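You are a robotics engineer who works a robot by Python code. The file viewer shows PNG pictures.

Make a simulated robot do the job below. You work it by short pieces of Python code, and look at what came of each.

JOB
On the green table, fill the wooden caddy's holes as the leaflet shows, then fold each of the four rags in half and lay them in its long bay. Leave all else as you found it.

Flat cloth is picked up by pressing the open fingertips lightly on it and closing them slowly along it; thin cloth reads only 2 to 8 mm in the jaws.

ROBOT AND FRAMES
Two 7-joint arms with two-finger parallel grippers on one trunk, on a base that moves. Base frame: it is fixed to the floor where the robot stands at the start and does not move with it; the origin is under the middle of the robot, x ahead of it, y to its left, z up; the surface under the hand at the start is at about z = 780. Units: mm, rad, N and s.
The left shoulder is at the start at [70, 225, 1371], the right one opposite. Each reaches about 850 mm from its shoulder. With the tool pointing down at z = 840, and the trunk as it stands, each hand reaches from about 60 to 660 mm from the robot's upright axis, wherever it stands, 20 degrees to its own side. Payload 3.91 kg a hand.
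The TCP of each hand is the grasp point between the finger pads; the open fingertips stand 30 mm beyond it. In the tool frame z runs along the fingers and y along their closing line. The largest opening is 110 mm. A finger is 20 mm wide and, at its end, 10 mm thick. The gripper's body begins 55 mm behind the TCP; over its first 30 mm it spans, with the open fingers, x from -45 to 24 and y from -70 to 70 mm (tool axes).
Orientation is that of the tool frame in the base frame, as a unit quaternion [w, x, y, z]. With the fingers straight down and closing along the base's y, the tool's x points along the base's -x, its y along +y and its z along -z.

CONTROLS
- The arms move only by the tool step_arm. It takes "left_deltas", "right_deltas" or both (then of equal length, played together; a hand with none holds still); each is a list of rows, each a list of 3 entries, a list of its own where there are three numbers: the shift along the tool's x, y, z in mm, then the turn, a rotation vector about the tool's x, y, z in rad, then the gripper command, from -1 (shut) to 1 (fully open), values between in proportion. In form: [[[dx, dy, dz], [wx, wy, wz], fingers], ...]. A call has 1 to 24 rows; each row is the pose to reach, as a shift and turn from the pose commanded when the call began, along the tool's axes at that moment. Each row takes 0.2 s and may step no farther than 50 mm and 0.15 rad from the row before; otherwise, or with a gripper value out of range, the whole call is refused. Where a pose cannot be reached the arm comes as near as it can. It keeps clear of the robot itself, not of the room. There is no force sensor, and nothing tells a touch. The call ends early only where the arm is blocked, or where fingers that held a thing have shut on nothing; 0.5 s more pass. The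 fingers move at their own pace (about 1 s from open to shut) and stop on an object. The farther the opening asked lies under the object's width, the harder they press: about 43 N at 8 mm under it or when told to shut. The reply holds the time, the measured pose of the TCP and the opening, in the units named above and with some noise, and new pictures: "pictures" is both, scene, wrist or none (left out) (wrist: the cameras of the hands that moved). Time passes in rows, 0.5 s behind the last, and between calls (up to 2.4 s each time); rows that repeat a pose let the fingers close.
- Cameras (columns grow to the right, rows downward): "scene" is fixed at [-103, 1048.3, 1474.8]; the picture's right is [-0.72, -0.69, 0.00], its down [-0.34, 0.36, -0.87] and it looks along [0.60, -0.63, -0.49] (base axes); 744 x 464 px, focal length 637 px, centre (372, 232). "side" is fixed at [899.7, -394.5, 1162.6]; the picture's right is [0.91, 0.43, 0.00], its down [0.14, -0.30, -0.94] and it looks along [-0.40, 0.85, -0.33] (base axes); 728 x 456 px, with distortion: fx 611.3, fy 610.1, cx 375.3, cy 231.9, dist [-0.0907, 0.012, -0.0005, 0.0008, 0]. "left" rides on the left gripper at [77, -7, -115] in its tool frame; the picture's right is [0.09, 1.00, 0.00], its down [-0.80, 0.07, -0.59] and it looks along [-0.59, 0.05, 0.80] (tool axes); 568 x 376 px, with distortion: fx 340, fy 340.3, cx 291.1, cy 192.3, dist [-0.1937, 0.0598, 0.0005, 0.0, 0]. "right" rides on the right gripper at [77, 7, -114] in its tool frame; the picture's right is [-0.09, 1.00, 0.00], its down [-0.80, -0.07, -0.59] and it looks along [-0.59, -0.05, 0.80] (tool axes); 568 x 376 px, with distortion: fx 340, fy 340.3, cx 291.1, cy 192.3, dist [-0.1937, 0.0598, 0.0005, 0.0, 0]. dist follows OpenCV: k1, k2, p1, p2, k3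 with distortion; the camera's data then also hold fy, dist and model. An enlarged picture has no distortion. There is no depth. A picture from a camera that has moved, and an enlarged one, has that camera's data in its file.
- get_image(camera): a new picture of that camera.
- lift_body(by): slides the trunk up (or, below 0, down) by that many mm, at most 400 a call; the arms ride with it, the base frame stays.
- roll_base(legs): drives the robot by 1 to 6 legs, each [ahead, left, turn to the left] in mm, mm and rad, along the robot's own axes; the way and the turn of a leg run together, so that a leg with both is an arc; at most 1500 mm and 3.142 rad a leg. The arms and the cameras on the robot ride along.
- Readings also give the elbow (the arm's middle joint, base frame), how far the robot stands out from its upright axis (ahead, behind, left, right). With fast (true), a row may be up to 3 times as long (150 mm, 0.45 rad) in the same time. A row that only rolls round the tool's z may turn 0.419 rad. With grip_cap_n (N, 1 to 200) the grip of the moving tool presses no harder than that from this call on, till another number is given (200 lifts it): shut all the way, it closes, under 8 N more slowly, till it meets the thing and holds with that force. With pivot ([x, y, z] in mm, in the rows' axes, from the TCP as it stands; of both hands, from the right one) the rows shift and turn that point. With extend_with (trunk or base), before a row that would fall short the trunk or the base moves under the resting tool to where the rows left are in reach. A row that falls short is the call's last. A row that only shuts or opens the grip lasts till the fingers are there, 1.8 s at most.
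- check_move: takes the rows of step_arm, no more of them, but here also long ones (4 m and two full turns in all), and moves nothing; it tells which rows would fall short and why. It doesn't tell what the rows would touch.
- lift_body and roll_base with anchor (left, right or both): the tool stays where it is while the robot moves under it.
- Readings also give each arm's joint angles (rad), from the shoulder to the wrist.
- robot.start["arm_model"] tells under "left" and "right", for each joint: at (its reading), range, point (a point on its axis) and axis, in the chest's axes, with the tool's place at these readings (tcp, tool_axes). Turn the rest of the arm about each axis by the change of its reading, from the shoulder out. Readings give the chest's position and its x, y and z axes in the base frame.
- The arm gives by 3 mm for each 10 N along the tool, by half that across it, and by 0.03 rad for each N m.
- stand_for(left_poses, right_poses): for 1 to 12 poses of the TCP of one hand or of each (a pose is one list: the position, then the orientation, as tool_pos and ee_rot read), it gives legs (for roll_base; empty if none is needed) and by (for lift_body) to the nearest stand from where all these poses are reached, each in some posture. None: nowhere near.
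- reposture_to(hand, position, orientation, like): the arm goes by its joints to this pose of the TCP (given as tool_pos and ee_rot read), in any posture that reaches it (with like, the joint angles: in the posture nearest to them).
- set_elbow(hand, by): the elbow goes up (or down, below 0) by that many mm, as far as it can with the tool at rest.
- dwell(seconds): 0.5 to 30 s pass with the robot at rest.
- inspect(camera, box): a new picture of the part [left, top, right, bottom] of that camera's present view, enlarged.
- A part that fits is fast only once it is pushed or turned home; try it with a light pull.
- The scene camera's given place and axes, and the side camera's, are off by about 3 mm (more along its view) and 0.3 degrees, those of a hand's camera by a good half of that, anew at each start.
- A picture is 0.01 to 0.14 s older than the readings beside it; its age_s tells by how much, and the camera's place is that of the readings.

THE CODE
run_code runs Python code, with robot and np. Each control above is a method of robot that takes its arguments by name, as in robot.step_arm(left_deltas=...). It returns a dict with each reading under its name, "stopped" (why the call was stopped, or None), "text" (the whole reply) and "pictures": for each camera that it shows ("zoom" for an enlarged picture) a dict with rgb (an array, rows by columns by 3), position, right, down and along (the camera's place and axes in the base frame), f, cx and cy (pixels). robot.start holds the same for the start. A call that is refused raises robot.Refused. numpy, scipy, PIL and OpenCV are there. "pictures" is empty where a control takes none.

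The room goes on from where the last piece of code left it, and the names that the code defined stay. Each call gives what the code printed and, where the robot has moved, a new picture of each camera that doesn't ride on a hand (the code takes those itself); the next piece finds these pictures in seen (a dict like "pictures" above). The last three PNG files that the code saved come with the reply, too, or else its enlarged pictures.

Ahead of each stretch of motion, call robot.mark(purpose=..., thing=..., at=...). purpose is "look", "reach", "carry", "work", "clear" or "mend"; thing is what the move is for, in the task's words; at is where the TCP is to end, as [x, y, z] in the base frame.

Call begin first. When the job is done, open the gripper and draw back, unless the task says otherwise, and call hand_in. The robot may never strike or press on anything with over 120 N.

Request:
begin()

```text
The code runs in /workdir/runs/start0.
time: 0.0
left_tool_pos: [350.8, 529.8, 936.0]
left_ee_rot: [0.0, -0.001, 1.0, -0.001]
left_opening: 110.1
left_joint angles: [0.099, 0.07, 0.874, 1.656, -0.154, -1.773, -0.723]
left_elbow: [112.0, 261.0, 1075.0]
right_tool_pos: [369.6, 66.0, 1011.4]
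right_ee_rot: [-0.001, 0.0, 1.0, 0.0]
right_opening: 110.1
right_joint angles: [0.143, -0.12, -0.78, 1.789, 0.044, -1.974, 0.747]
right_elbow: [127.0, -175.0, 1080.0]
trunk travel left (down, up): [-866.0, 74.0]
robot x, y, heading: [1.0, 1.4, 0.002]
stands out: [420.0, 260.0, 600.0, 280.0]
chest position: [3.6, 2.6, 1370.6]
chest axes: [[1.0, 0.0, -0.0027], [0.0, 1.0, -0.0019], [0.0027, 0.0019, 1.0]]
at 0 s; pictures: scene, side
```

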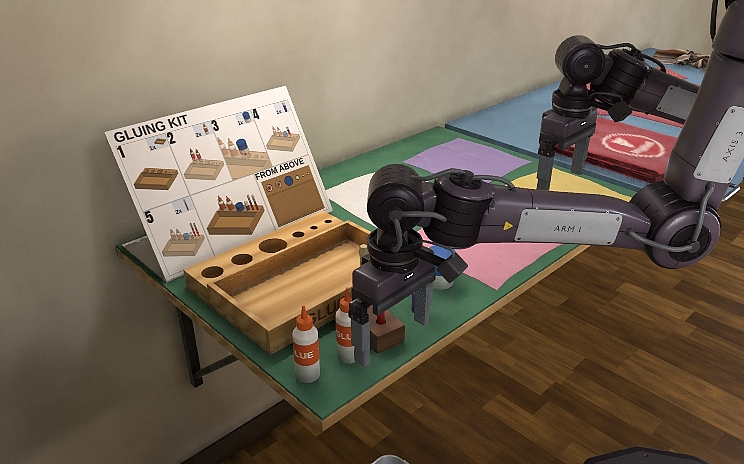

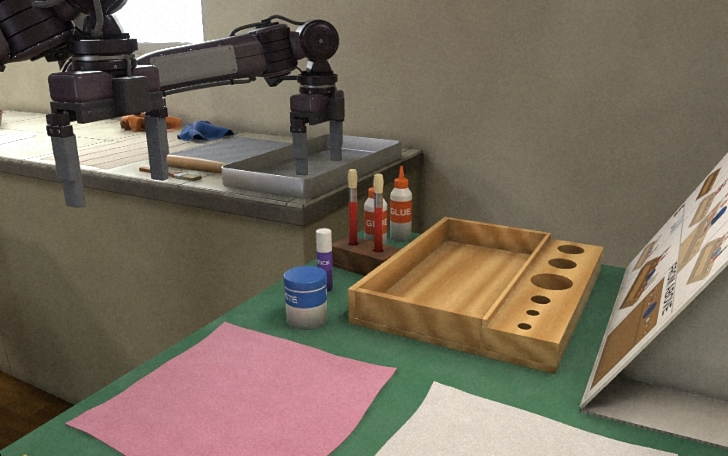

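```python
from PIL import Image
import cv2, json
def save(p,name,scale=1):
    im=Image.fromarray(p['rgb'])
    if scale!=1: im=im.resize((int(im.width*scale),int(im.height*scale)),Image.LANCZOS)
    im.save(name)
print(robot.start.keys())
r=robot.inspect(camera='scene',box=[95,80,345,285]); print(r['text']); save(r['pictures']['zoom'],'leaf.png')
print({k:v for k,v in r['pictures']['zoom'].items() if k!='rgb'})
L0=robot.get_image(camera='left')['pictures']['left']; save(L0,'l0.png',2)
R0=robot.get_image(camera='right')['pictures']['right']; save(R0,'r0.png',2)
print({k:v for k,v in L0.items() if k!='rgb'})
print(robot.start['arm_model'])
```

```text
dict_keys(['stopped', 'text', 'time', 'left_tool_pos', 'left_ee_rot', 'left_opening', 'left_joint angles', 'left_elbow', 'right_tool_pos', 'right_ee_rot', 'right_opening', 'right_joint angles', 'right_elbow', 'trunk travel left (down, up)', 'robot x, y, heading', 'stands out', 'chest position', 'chest axes', 'pictures', 'arm_model'])
2.26 times; it has an f, cx and cy of its own
{'position': array([-103. , 1048.3, 1474.8]), 'right': array([-0.7224, -0.6914,  0.    ]), 'down': array([-0.341 ,  0.3563, -0.87  ]), 'along': array([ 0.6015, -0.6285, -0.4931]), 'f': 1442.7, 'cx': 716.0, 'cy': 344.0, 'age_s': 0.041}
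{'position': array([ 273.4,  523.6, 1050.4]), 'right': array([-0.0906,  0.9959, -0.0012]), 'down': array([0.8016, 0.0736, 0.5932]), 'along': array([ 0.5909,  0.0528, -0.805 ]), 'f': 340.0, 'cx': 291.1, 'cy': 192.3, 'fy': 340.3, 'dist': array([-0.1937,  0.0598,  0.0005,  0.    ,  0.    ]), 'model': 'radial', 'age_s': 0.035}
{'left': {'at': [0.09948, 0.06912, 0.87371, 1.65597, -0.15359, -1.77325, -0.72239], 'range': [[-1.15192, 2.96706], [-0.40143, 2.56563], [-2.56563, 2.56563], [0.03491, 2.51327], [-1.46608, 1.46608], [-2.00713, 2.00713], [-3.00197, 3.00197]], 'point': [[66.4, 152.4, 0.7], [66.4, 222.4, 0.8], [75.5, 228.8, -88.5], [109.5, 259.0, -294.5], [290.0, 477.2, -256.1], [344.9, 525.8, -240.6], [345.2, 526.0, -295.6]], 'axis': [[0.0, -1.0, -0.0019], [0.9948, -0.0002, 0.1019], [-0.1017, -0.071, 0.9923], [0.7673, -0.6405, 0.0328], [-0.1552, -0.1358, 0.9785], [0.6631, -0.7486, 0.0013], [-0.0047, -0.0025, 1.0]], 'slides': [False, False, False, False, False, False, False], 'tcp': [345.8, 526.3, -430.6], 'tool_axes': [[-1.0, -0.0025, -0.0047], [-0.0026, 1.0, 0.0025], [0.0047, 0.0025, -1.0]]}, 'right': {'at': [0.14382, -0.11973, -0.77946, 1.78809, 0.04311, -1.97309, 0.7477], 'range': [[-1.15192, 2.96706], [-0.40143, 2.56563], [-2.56563, 2.56563], [0.03491, 2.51327], [-1.46608, 1.46608], [-2.00713, 2.00713], [-3.00197, 3.00197]], 'point': [[66.4, -157.6, 0.1], [66.4, -227.5, -0.1], [79.4, -216.6, -88.4], [123.7, -177.2, -290.9], [313.0, 14.8, -196.5], [363.5, 61.6, -166.8], [363.7, 61.8, -221.8]], 'axis': [[0.0, -1.0, -0.0019], [-0.9893, 0.0003, -0.146], [0.1449, 0.1213, -0.982], [0.7078, -0.7062, 0.0172], [0.2906, 0.2689, -0.9183], [0.6794, -0.7338, 0.0001], [0.0036, 0.0031, -1.0]], 'slides': [False, False, False, False, False, False, False], 'tcp': [364.2, 62.2, -356.8],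 'tool_axes': [[-1.0, 0.0009, -0.0036], [0.0008, 1.0, 0.0031], [0.0036, 0.0031, -1.0]]}}
at 0 s; pictures: leaf.png, l0.png, r0.png
```

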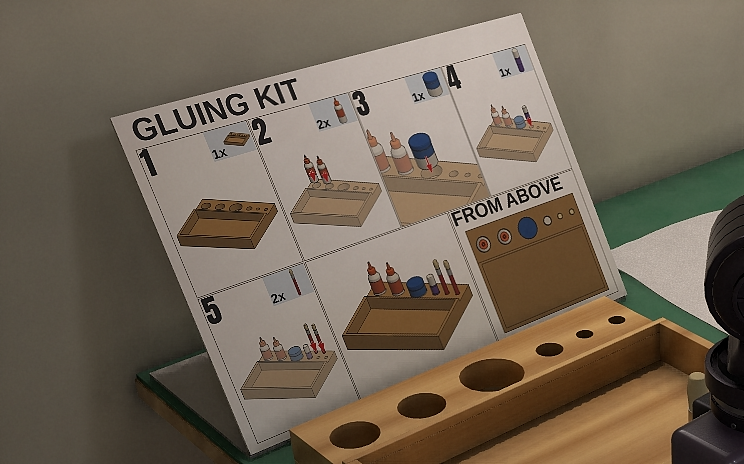

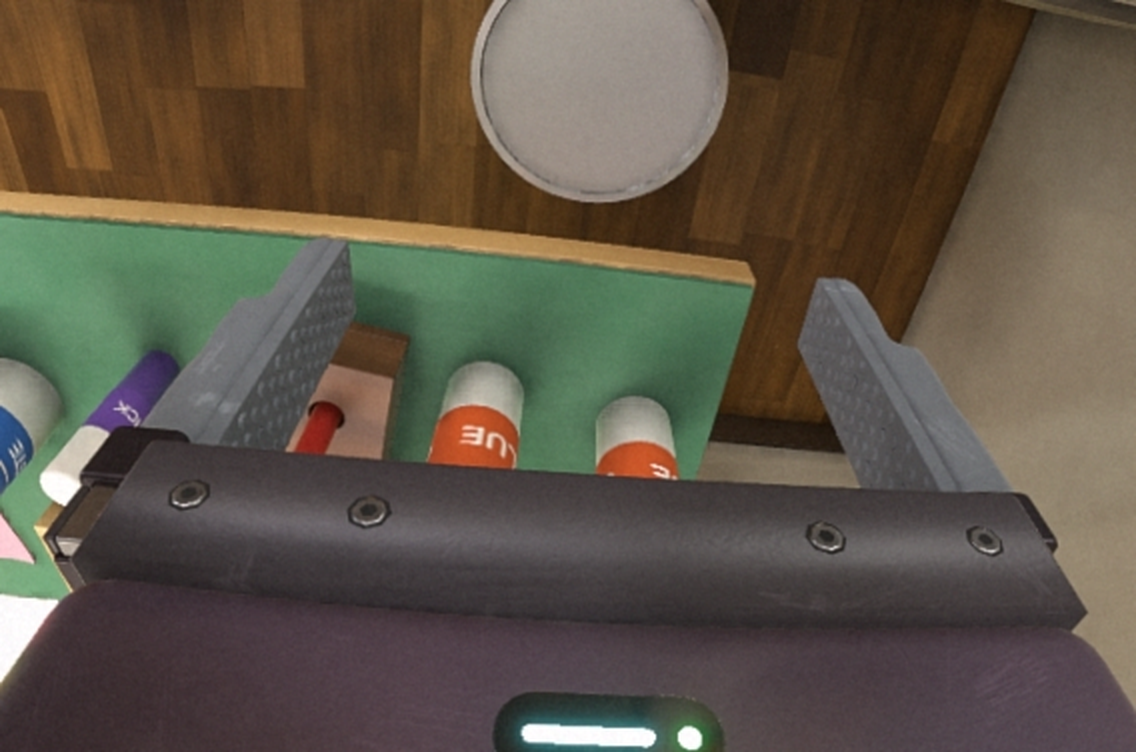

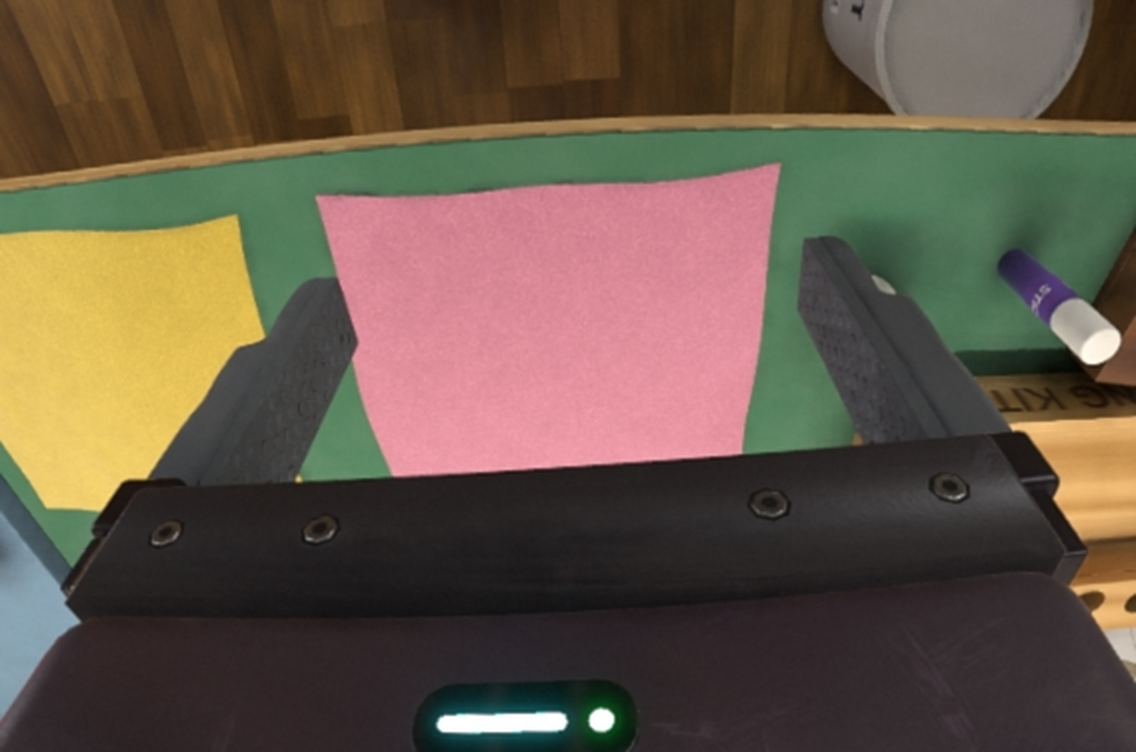

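```python
r=robot.inspect(camera='scene',box=[235,140,335,230]); save(r['pictures']['zoom'],'a.png',1.5)
r=robot.inspect(camera='scene',box=[135,180,275,275]); save(r['pictures']['zoom'],'b.png',1.5)
r=robot.inspect(camera='scene',box=[165,90,305,190]); save(r['pictures']['zoom'],'c.png',1.5)
```

```text
at 0 s; pictures: a.png, b.png, c.png
```

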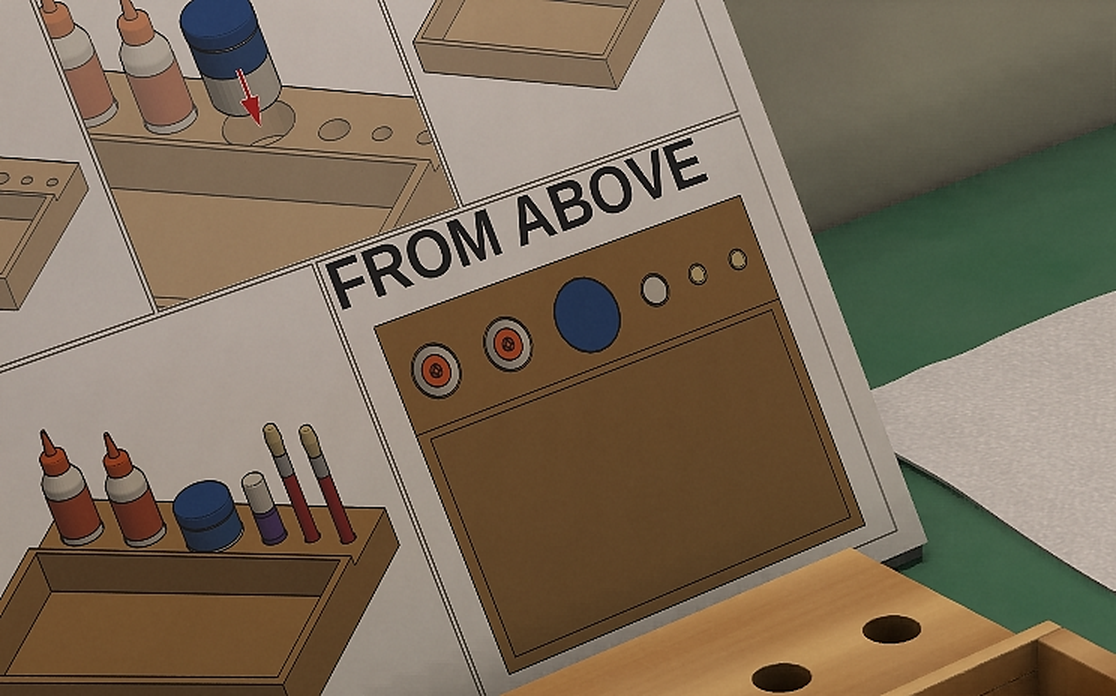

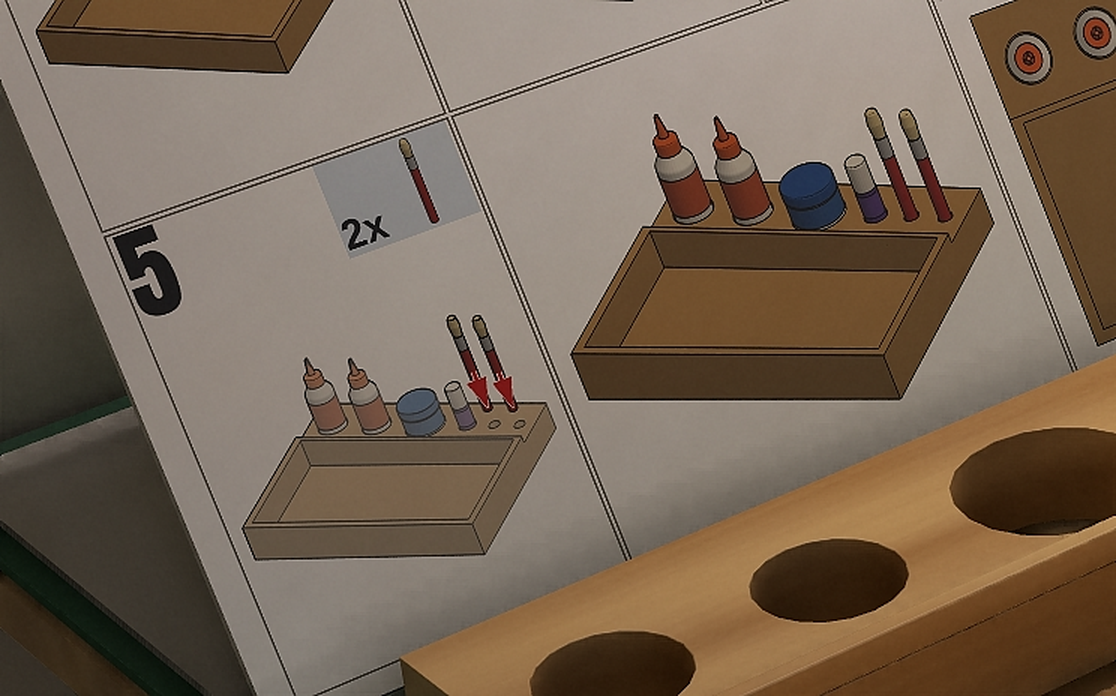

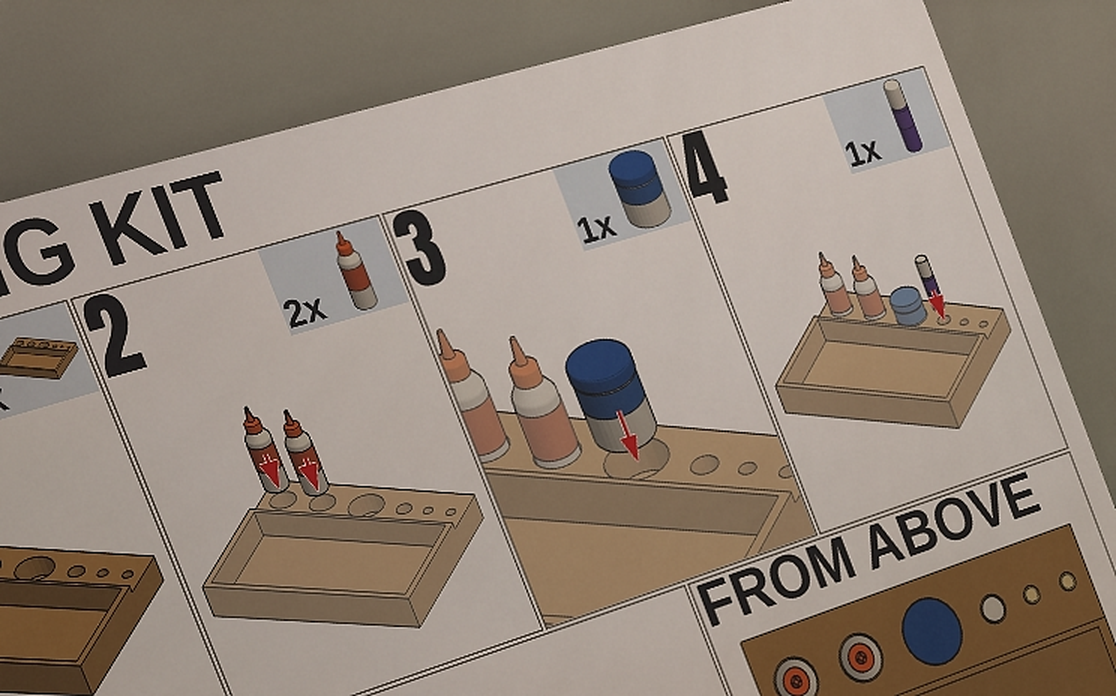

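```python
Z={}
r=robot.inspect(camera='side',box=[270,155,450,340]); Z['s1']=r['pictures']['zoom']; save(Z['s1'],'a.png',2)
r=robot.inspect(camera='side',box=[335,200,625,385]); Z['s2']=r['pictures']['zoom']; save(Z['s2'],'b.png',2)
r=robot.inspect(camera='scene',box=[170,195,470,400]); Z['c1']=r['pictures']['zoom']; save(Z['c1'],'c.png',2)
for k in Z: print(k,Z[k]['rgb'].shape,{a:v for a,v in Z[k].items() if a!='rgb'})
```

```text
s1 (453, 728, 3) {'position': array([ 899.7, -394.5, 1162.6]), 'right': array([0.9051, 0.4252, 0.    ]), 'down': array([ 0.1413, -0.3009, -0.9431]), 'along': array([-0.401 ,  0.8536, -0.3324]), 'f': 1487.1, 'cx': 401.6, 'cy': 188.2, 'age_s': 0.022}
s2 (453, 728, 3) {'position': array([ 899.7, -394.5, 1162.6]), 'right': array([0.9051, 0.4252, 0.    ]), 'down': array([ 0.1413, -0.3009, -0.9431]), 'along': array([-0.401 ,  0.8536, -0.3324]), 'f': 1465.9, 'cx': 107.0, 'cy': 77.6, 'age_s': 0.022}
c1 (464, 744, 3) {'position': array([-103. , 1048.3, 1474.8]), 'right': array([-0.7224, -0.6914,  0.    ]), 'down': array([-0.341 ,  0.3563, -0.87  ]), 'along': array([ 0.6015, -0.6285, -0.4931]), 'f': 1442.7, 'cx': 489.7, 'cy': 83.7, 'age_s': 0.041}
at 0 s; pictures: a.png, b.png, c.png
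```

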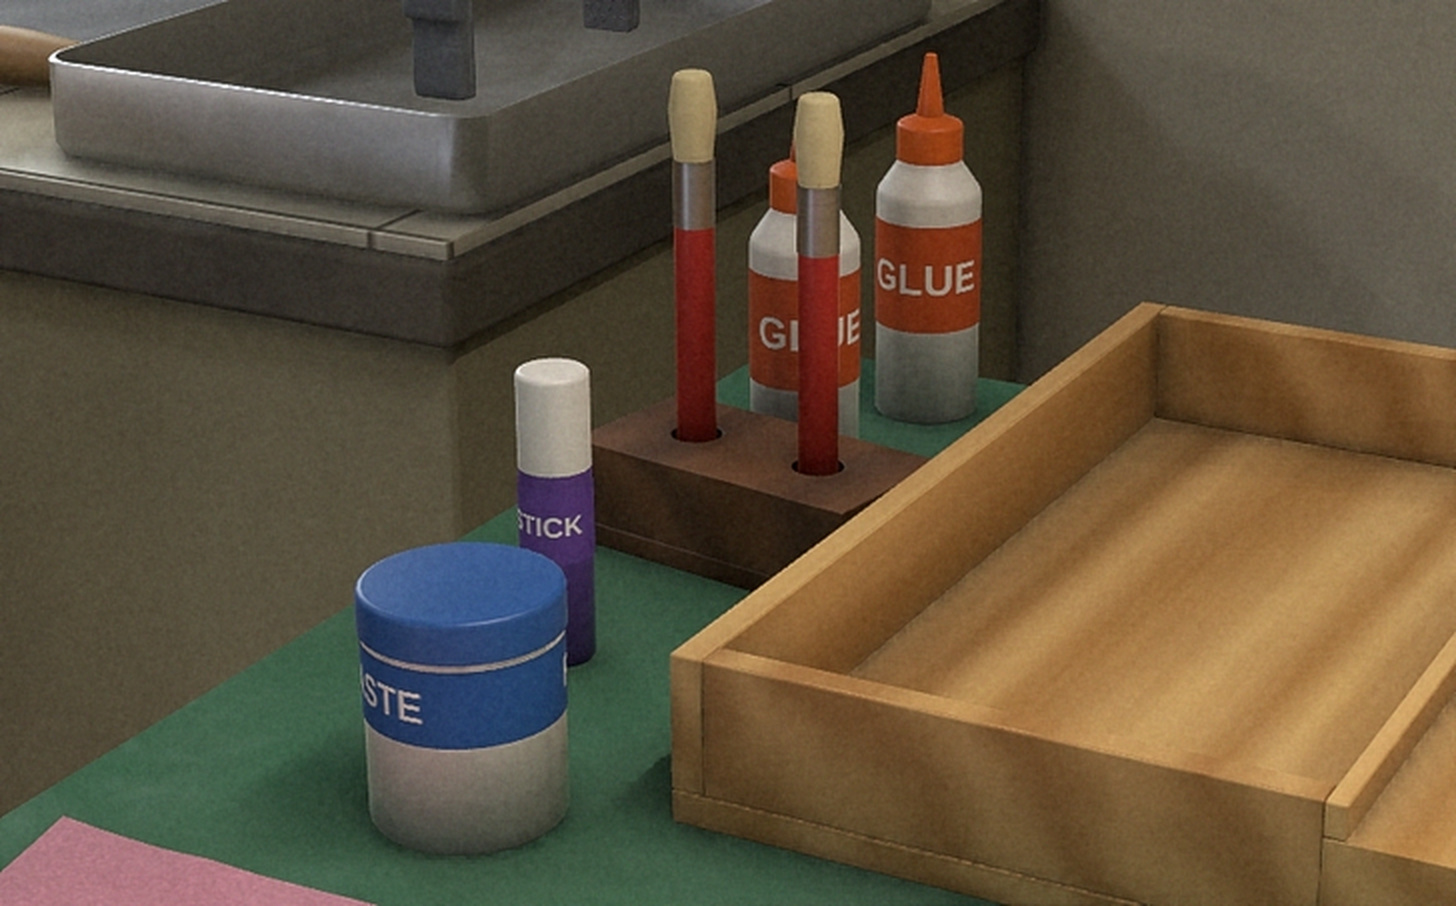

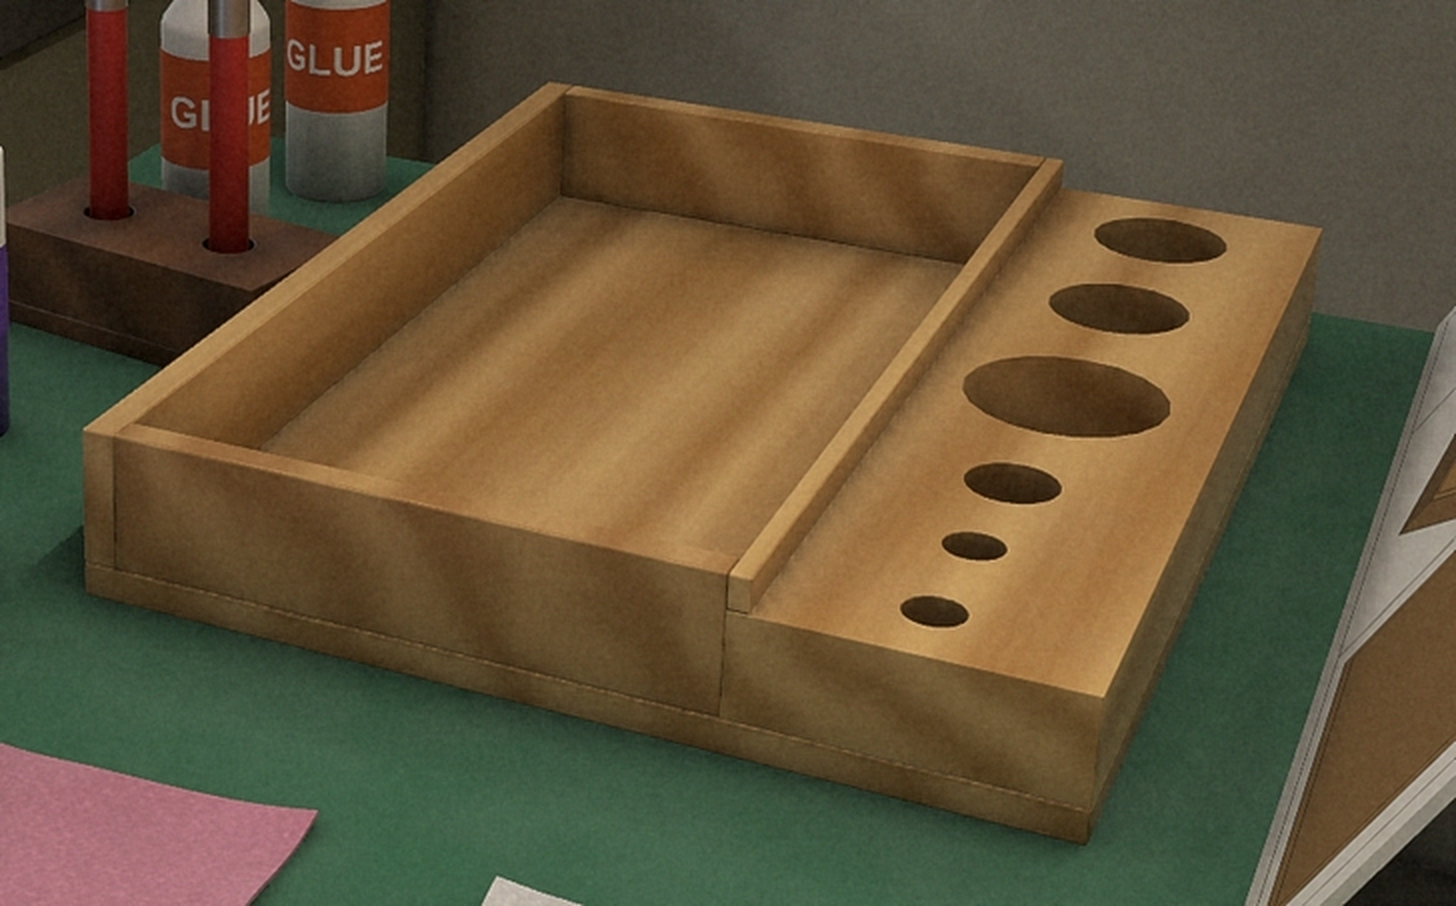

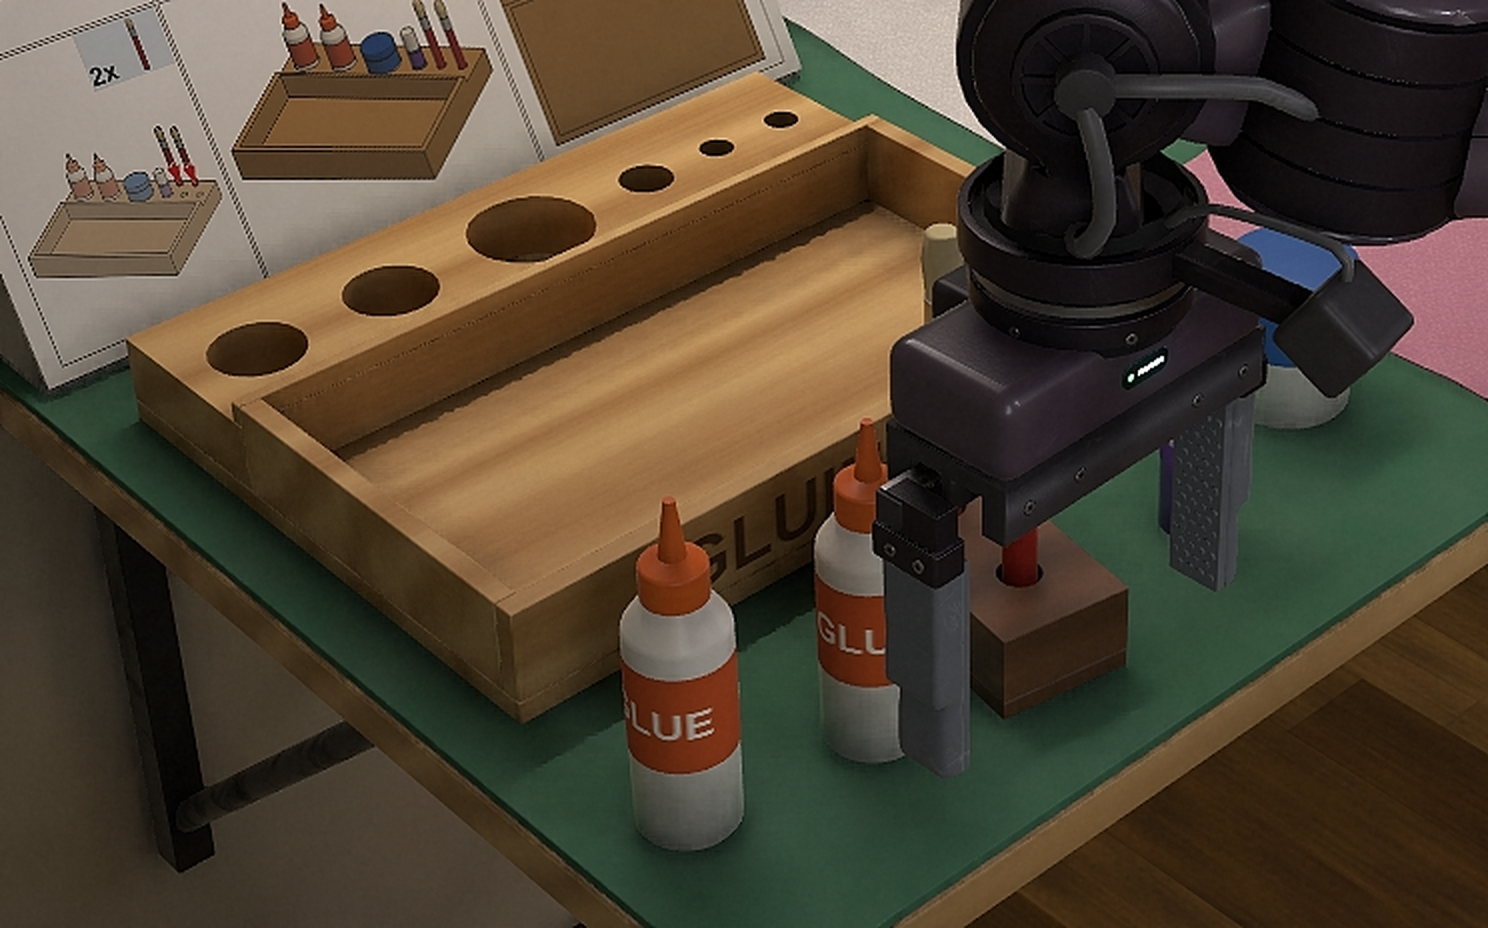

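```python
from scipy.spatial.transform import Rotation as Rot
from scipy.optimize import least_squares
np.set_printoptions(precision=1,suppress=True,linewidth=160)
def Rc(p): 
    M=np.array([p['right'],p['down'],p['along']],float)
    U,_,Vt=np.linalg.svd(M); return U@Vt
def proj(p,X):
    X=np.atleast_2d(np.array(X,float)); c=(X-p['position'])@Rc(p).T
    x=c[:,0]/c[:,2]; y=c[:,1]/c[:,2]
    if p.get('dist') is not None:
        k1,k2,p1,p2,k3=p['dist']; r2=x*x+y*y; k=1+k1*r2+k2*r2**2+k3*r2**3
        x,y=x*k+2*p1*x*y+p2*(r2+2*x*x), y*k+p1*(r2+2*y*y)+2*p2*x*y
    return np.c_[p['f']*x+p['cx'],p.get('fy',p['f'])*y+p['cy']]
def ray(p,uv):
    xd=(uv[0]-p['cx'])/p['f']; yd=(uv[1]-p['cy'])/p.get('fy',p['f']); x,y=xd,yd
    if p.get('dist') is not None:
        k1,k2,p1,p2,k3=p['dist']
        for i in range(60):
            r2=x*x+y*y; k=1+k1*r2+k2*r2**2+k3*r2**3
            x,y=(xd-2*p1*x*y-p2*(r2+2*x*x))/k,(yd-p1*(r2+2*y*y)-2*p2*x*y)/k
    d=Rc(p).T@np.array([x,y,1.]); return np.array(p['position'],float),d/np.linalg.norm(d)
def onz(p,uv,z,s=1):
    o,d=ray(p,np.array(uv,float)/s); return o+d*(z-o[2])/d[2]
def tri(*obs):
    A=np.zeros((3,3));b=np.zeros(3);rs=[]
    for p,uv in obs:
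        o,d=ray(p,uv); M=np.eye(3)-np.outer(d,d); A+=M;b+=M@o; rs.append((o,M))
    X=np.linalg.solve(A,b); return X,[round(float(np.linalg.norm(M@(X-o))),1) for o,M in rs]
h=lambda *a: np.array(a,float)/2
pairs={'h1':(h(1160,241),h(257,349)),'h2':(h(1119,308),h(391,290)),'h3':(h(1066,396),h(531,229)),'h4':(h(1013,483),h(646,178)),'h5':(h(974,546),h(716,147)),'h6':(h(934,611),h(781,119)),
'cornerFarL':(h(1322,228),h(128,342)),'cornerFarR':(h(1105,696),h(757,73)),'cornerNearL':(h(551,83),h(514,613)),'divR':(h(749,581),h(875,115)),'divL':(h(1062,160),h(233,405))}
for k,(a,b) in pairs.items(): print(k,*tri((Z['s2'],a),(Z['c1'],b)))
print('bottleA tip',*tri((Z['s1'],h(931,54)),(Z['c1'],h(668,499))))
print('brush2 tip',*tri((Z['s1'],h(819,97)),(Z['c1'],h(941,230))))
print('brush1 hole',*tri((Z['s1'],h(697,433)),(Z['c1'],h(1019,574))))
print('bottleB tip', onz(Z['c1'],(866,420),908,2))
for n,uv in dict(a=(521,723),b=(1005,717),c=(1126,664),d=(139,419)).items(): print(n,onz(Z['c1'],uv,780,2))
for n,uv in dict(a=(86,592),b=(1087,845)).items(): print(n,onz(Z['s2'],uv,780,2))
S0=robot.start['pictures']
for n,uv in dict(a=(225,322),b=(396,367),c=(66,423),d=(435,381)).items(): print(n,onz(S0['side'],uv,781))
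for n,uv in dict(t1=(116,246),t2=(323,420),t3=(443,125),pur1=(458,139),pur2=(532,161),pur3=(402,162),y1=(556,168),y2=(509,183),pink=(497,290),w=(326,190),lf1=(167,281),lf2=(333,212)).items(): print(n,onz(S0['scene'],uv,781))
for n,uv in dict(p1=(317,196),p2=(780,163),y=(238,214),y2=(47,507)).items(): print(n,onz(R0,uv,781,2))
```

```text
h1 [801.1 533.4 823. ] [0.7, 0.7]
h2 [798.4 468.  823.5] [0.6, 0.6]
h3 [795.4 394.8 823.4] [0.6, 0.6]
h4 [792.8 330.6 823.8] [0.6, 0.6]
h5 [791.1 289.5 824. ] [0.8, 0.8]
h6 [789.3 250.4 824.1] [0.7, 0.7]
cornerFarL [846.5 566.7 822.6] [0.4, 0.4]
cornerFarR [833.  226.2 823.8] [0.2, 0.2]
cornerNearL [578.8 575.5 832.6] [0.6, 0.6]
divR [748.7 228.5 833.2] [0.2, 0.2]
divL [762.2 570.2 832.4] [0.2, 0.2]
bottleA tip [498.4 566.7 917.9] [0.2, 0.2]
brush2 tip [526.9 410.3 940.6] [0.1, 0.1]
brush1 hole [476.7 422.2 818.7] [0.6, 0.6]
bottleB tip [494.4 480.7 908. ]
a [581.3 575.  780. ]
b [456.1 450.6 780. ]
c [444.  397.3 780. ]
d [852.2 564.7 780. ]
a [560.3 244.8 780. ]
b [831.9 233.2 780. ]
a [412.  173.1 781. ]
b [661.3 169.2 781. ]
c [403.9 -75.8 781. ]
d [712.2 160.8 781. ]
t1 [1094.6  583.8  781. ]
t2 [412.  613.1 781. ]
t3 [1052.9 -481.5  781. ]
pur1 [ 946.2 -417.7  781. ]
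pur2 [ 699.2 -425.6  781. ]
pur3 [ 952.6 -173.5  781. ]
y1 [ 627.4 -428.7  781. ]
y2 [ 666.  -261.2  781. ]
pink [416.9 161.3 781. ]
w [973.4  89.8 781. ]
lf1 [897.6 579.1 781. ]
lf2 [874.6 158.6 781. ]
p1 [406.  -82.4 781. ]
p2 [411.1 166.  781. ]
y [ 409.9 -132.1  781. ]
y2 [ 632.9 -411.2  781. ]
at 0 s; pictures: none, as the robot has not moved
```

```python
for z in (150,200,250,300,350):
    print(z,'L',onz(L0,(600,200),z,2),onz(L0,(473,70),z,2),onz(L0,(727,70),z,2),'R',onz(R0,(878,30),z,2),onz(R0,(1092,10),z,2),'S',onz(S0['scene'],(390,455),z))
for z in (100,200,300,400): print('base',z,onz(S0['scene'],(640,447),z),onz(S0['scene'],(587,458),z),onz(S0['scene'],(700,461),z))
print('edge',onz(L0,(752,285),781,2),onz(L0,(0,212),781,2),onz(R0,(600,129),781,2),onz(R0,(10,192),781,2))
print('leg',[onz(S0['scene'],(197,385),z) for z in (0,200,400)])
q0=[0,0,1,0]
def quat(R): 
    q=Rot.from_matrix(R).as_quat(); return [float(q[3]),float(q[0]),float(q[1]),float(q[2])]
def qmat(q): return Rot.from_quat([q[1],q[2],q[3],q[0]]).as_matrix()
R_down=np.diag([-1.,1,-1])
def Rz(a): return Rot.from_euler('z',a,degrees=True).as_matrix()
def Ry(a): return Rot.from_euler('y',a,degrees=True).as_matrix()
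def Rx(a): return Rot.from_euler('x',a,degrees=True).as_matrix()
def P(p,R): return [float(x) for x in p]+quat(R)
for yaw in (0,90,-90):
    R=Rz(yaw)@R_down
    r=robot.stand_for(left_poses=[P([801,533,950],R),P([801,533,880],R),P([789,250,960],R),P([795,395,860],R),P([498,567,870],R_down),P([470,230,830],R_down)])
    print(yaw,r['text'])
r=robot.inspect(camera='scene',box=[300,330,744,464]); save(r['pictures']['zoom'],'a.png',1.5)
r=robot.inspect(camera='scene',box=[300,100,700,320]); save(r['pictures']['zoom'],'b.png',2)
r=robot.inspect(camera='scene',box=[100,230,420,464]); save(r['pictures']['zoom'],'c.png',1.5)
```

```text
150 L [615.4 578.4 150. ] [452.2 399.3 150. ] [421.4 721.4 150. ] R [440.2 467.6 150. ] [416.1 784.7 150. ] S [664.2 178.9 150. ]
200 L [596.4 575.4 200. ] [442.3 406.2 200. ] [413.2 710.4 200. ] R [432.6 447.4 200. ] [409.8 748.2 200. ] S [635.2 211.7 200. ]
250 L [577.4 572.3 250. ] [432.4 413.1 250. ] [404.9 699.4 250. ] R [425.1 427.2 250. ] [403.5 711.8 250. ] S [606.3 244.5 250. ]
300 L [558.4 569.3 300. ] [422.4 420.  300. ] [396.7 688.5 300. ] R [417.5 406.9 300. ] [397.1 675.3 300. ] S [577.3 277.3 300. ]
350 L [539.4 566.3 350. ] [412.5 426.9 350. ] [388.5 677.5 350. ] R [409.9 386.7 350. ] [390.8 638.9 350. ] S [548.4 310.1 350. ]
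base 100 [ 216.4 -348.3  100. ] [ 303.4 -213.   100. ] [  80.  -412.9  100. ]
base 200 [ 193.2 -246.7  200. ] [ 273.8 -121.2  200. ] [  66.7 -306.6  200. ]
base 300 [ 169.9 -145.1  300. ] [244.2 -29.5 300. ] [  53.4 -200.3  300. ]
base 400 [146.7 -43.5 400. ] [214.7  62.2 400. ] [ 40.1 -94.  400. ]
edge [408.6 612.4 781. ] [395.6 259.5 781. ] [386.9  73.2 781. ] [ 375.2 -273.3  781. ]
leg [array([1405.5,  306.3,    0. ]), array([1201.,  407.,  200.]), array([996.4, 507.6, 400. ])]
0 legs: [[300.0, 75.0, 0.0]]
by: -100.0
90 legs: [[300.0, 75.0, 0.0]]
by: -100.0
-90 legs: [[300.0, 75.0, 0.0]]
by: -100.0
at 0 s; pictures: scene, side, a.png, b.png, c.png
```

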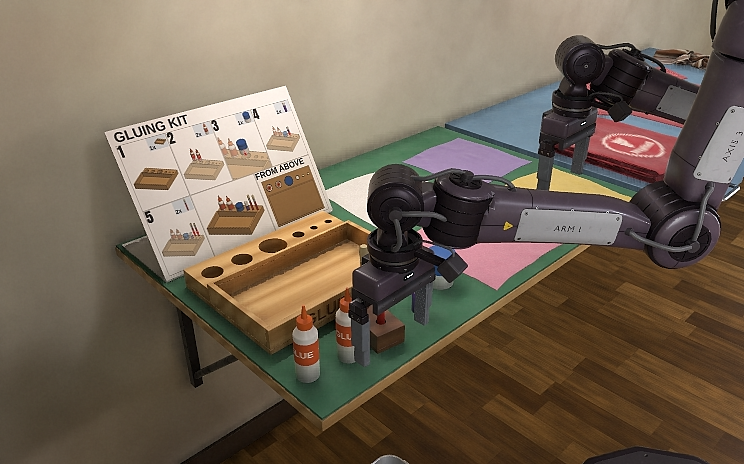

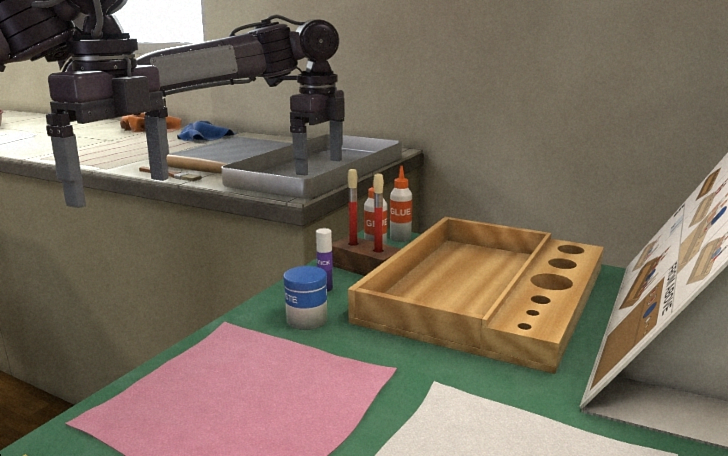

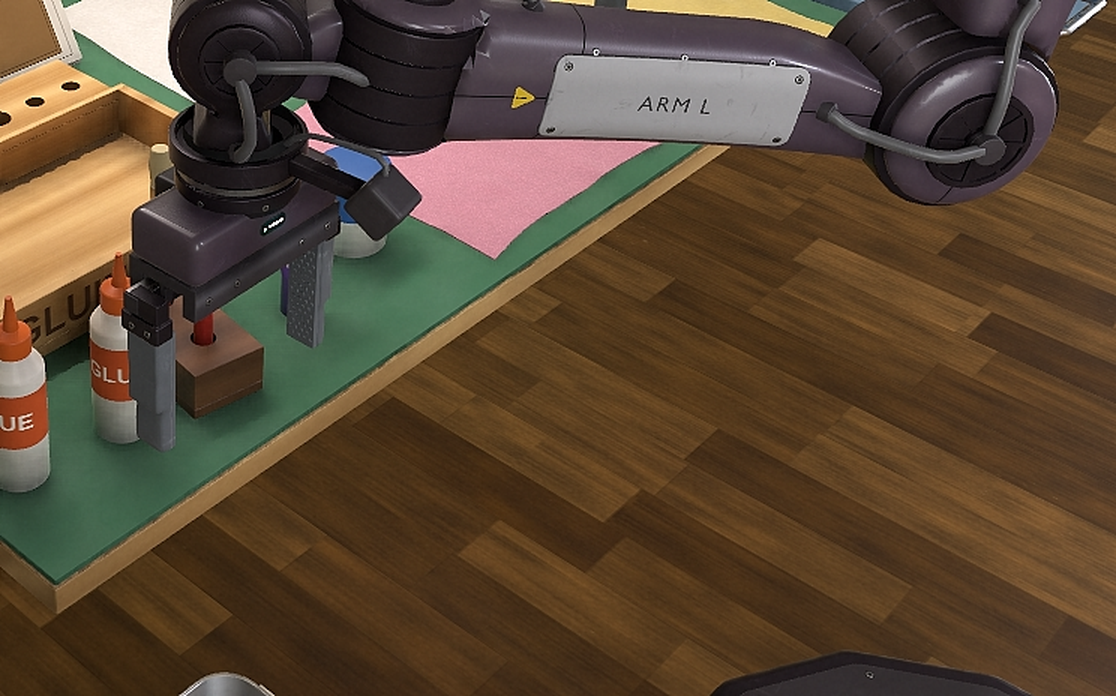

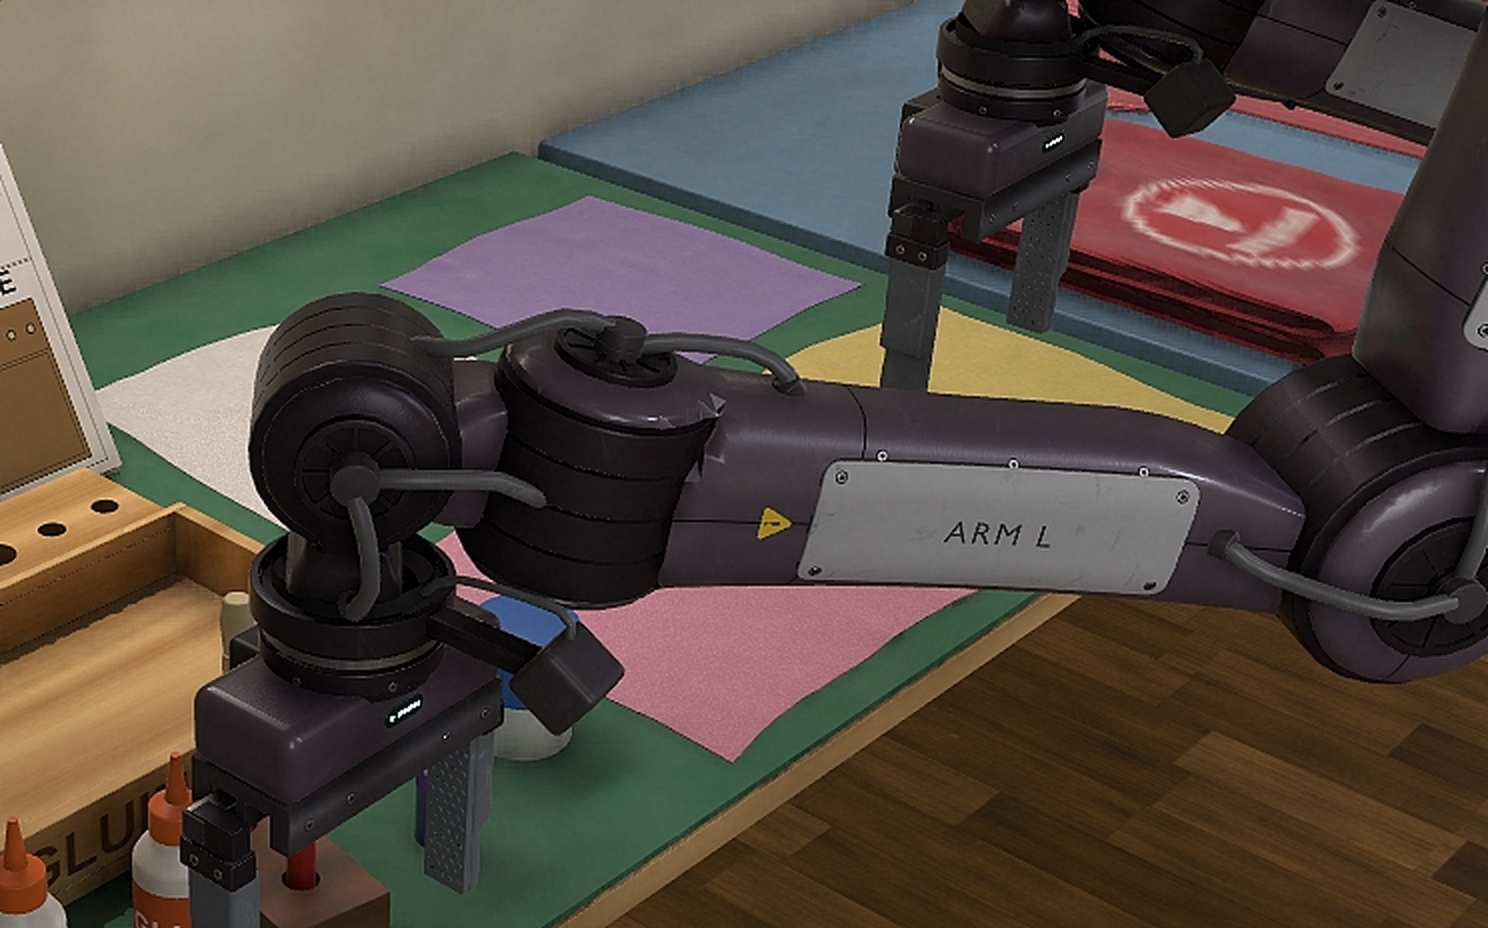

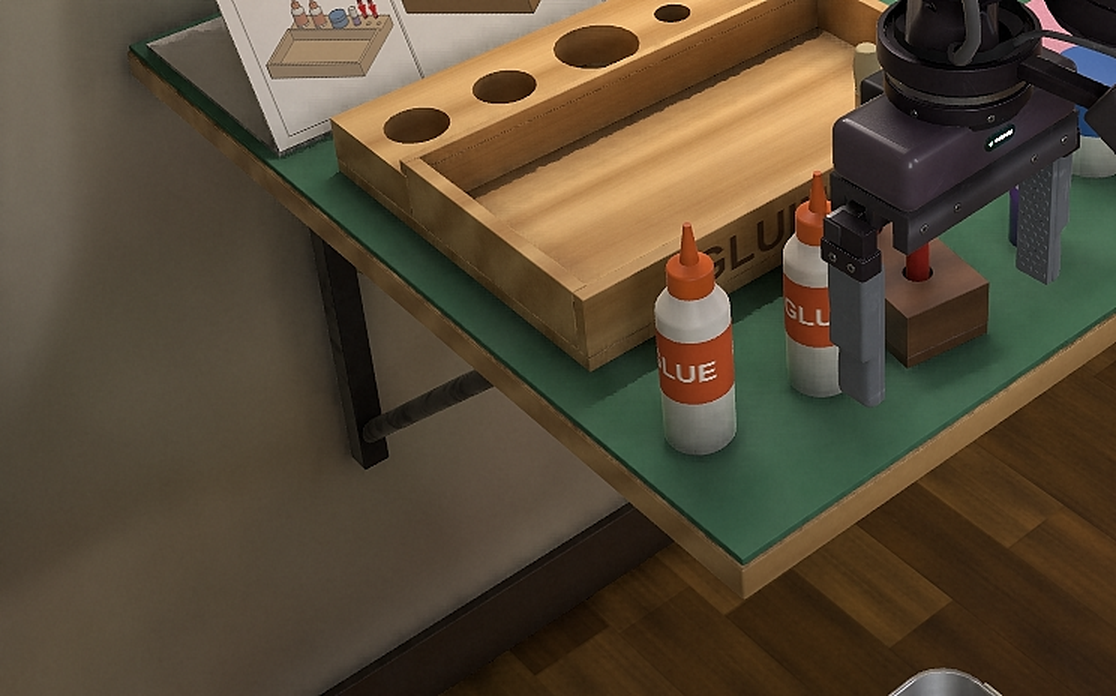

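```python
from PIL import ImageDraw
st=robot.start
def pose(r,hand): return np.array(r[hand+'_tool_pos'],float),qmat(r[hand+'_ee_rot'])
def zoom(cam,box): return robot.inspect(camera=cam,box=[int(b) for b in box])['pictures']['zoom']
def zoom_at(cam,X,w=120):
    p=S0[cam]; u,v=proj(p,X)[0]; H,W=p['rgb'].shape[:2]; hh=w*H/W
    l=min(max(u-w/2,0),W-w); t=min(max(v-hh/2,0),H-hh)
    return zoom(cam,[l,t,l+w,t+hh])
def draw(p,lines=(),pts=(),scale=2,name=None,col=(0,255,0)):
    im=Image.fromarray(p['rgb']); im=im.resize((int(im.width*scale),int(im.height*scale)),Image.LANCZOS); d=ImageDraw.Draw(im)
    for l in lines:
        uv=proj(p,l)*scale; d.line([tuple(x) for x in uv],fill=col,width=1)
    for X in pts:
        u,v=proj(p,X)[0]*scale; d.line([(u-5,v),(u+5,v)],fill=(255,0,255)); d.line([(u,v-5),(u,v+5)],fill=(255,0,255))
    if name: im.save(name)
    return im
def finger_lines(pos,R,op):
    out=[]
    for s in (1,-1):
        c=[np.array([x,s*(op/2+y),30.]) for x,y in ((-10,0),(10,0),(10,10),(-10,10),(-10,0))]
        out.append([pos+R@k for k in c])
        for k in c[:4]: out.append([pos+R@k,pos+R@(k-[0,0,25])])
    return out
pl,Rl=pose(st,'left'); pr,Rr=pose(st,'right')
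Z['sfl']=zoom_at('side',pl+[0,0,-20],120); Z['sfr']=zoom_at('side',pr+[0,0,-20],160); Z['cfl']=zoom_at('scene',pl+[0,0,-20],124); Z['cfr']=zoom_at('scene',pr+[0,0,-20],124)
draw(Z['sfl'],finger_lines(pl,Rl,110),name='a.png'); draw(Z['sfr'],finger_lines(pr,Rr,110),name='b.png'); draw(Z['cfl'],finger_lines(pl,Rl,110),name='c.png')
```

```text
at 0 s; pictures: a.png, b.png, c.png
```

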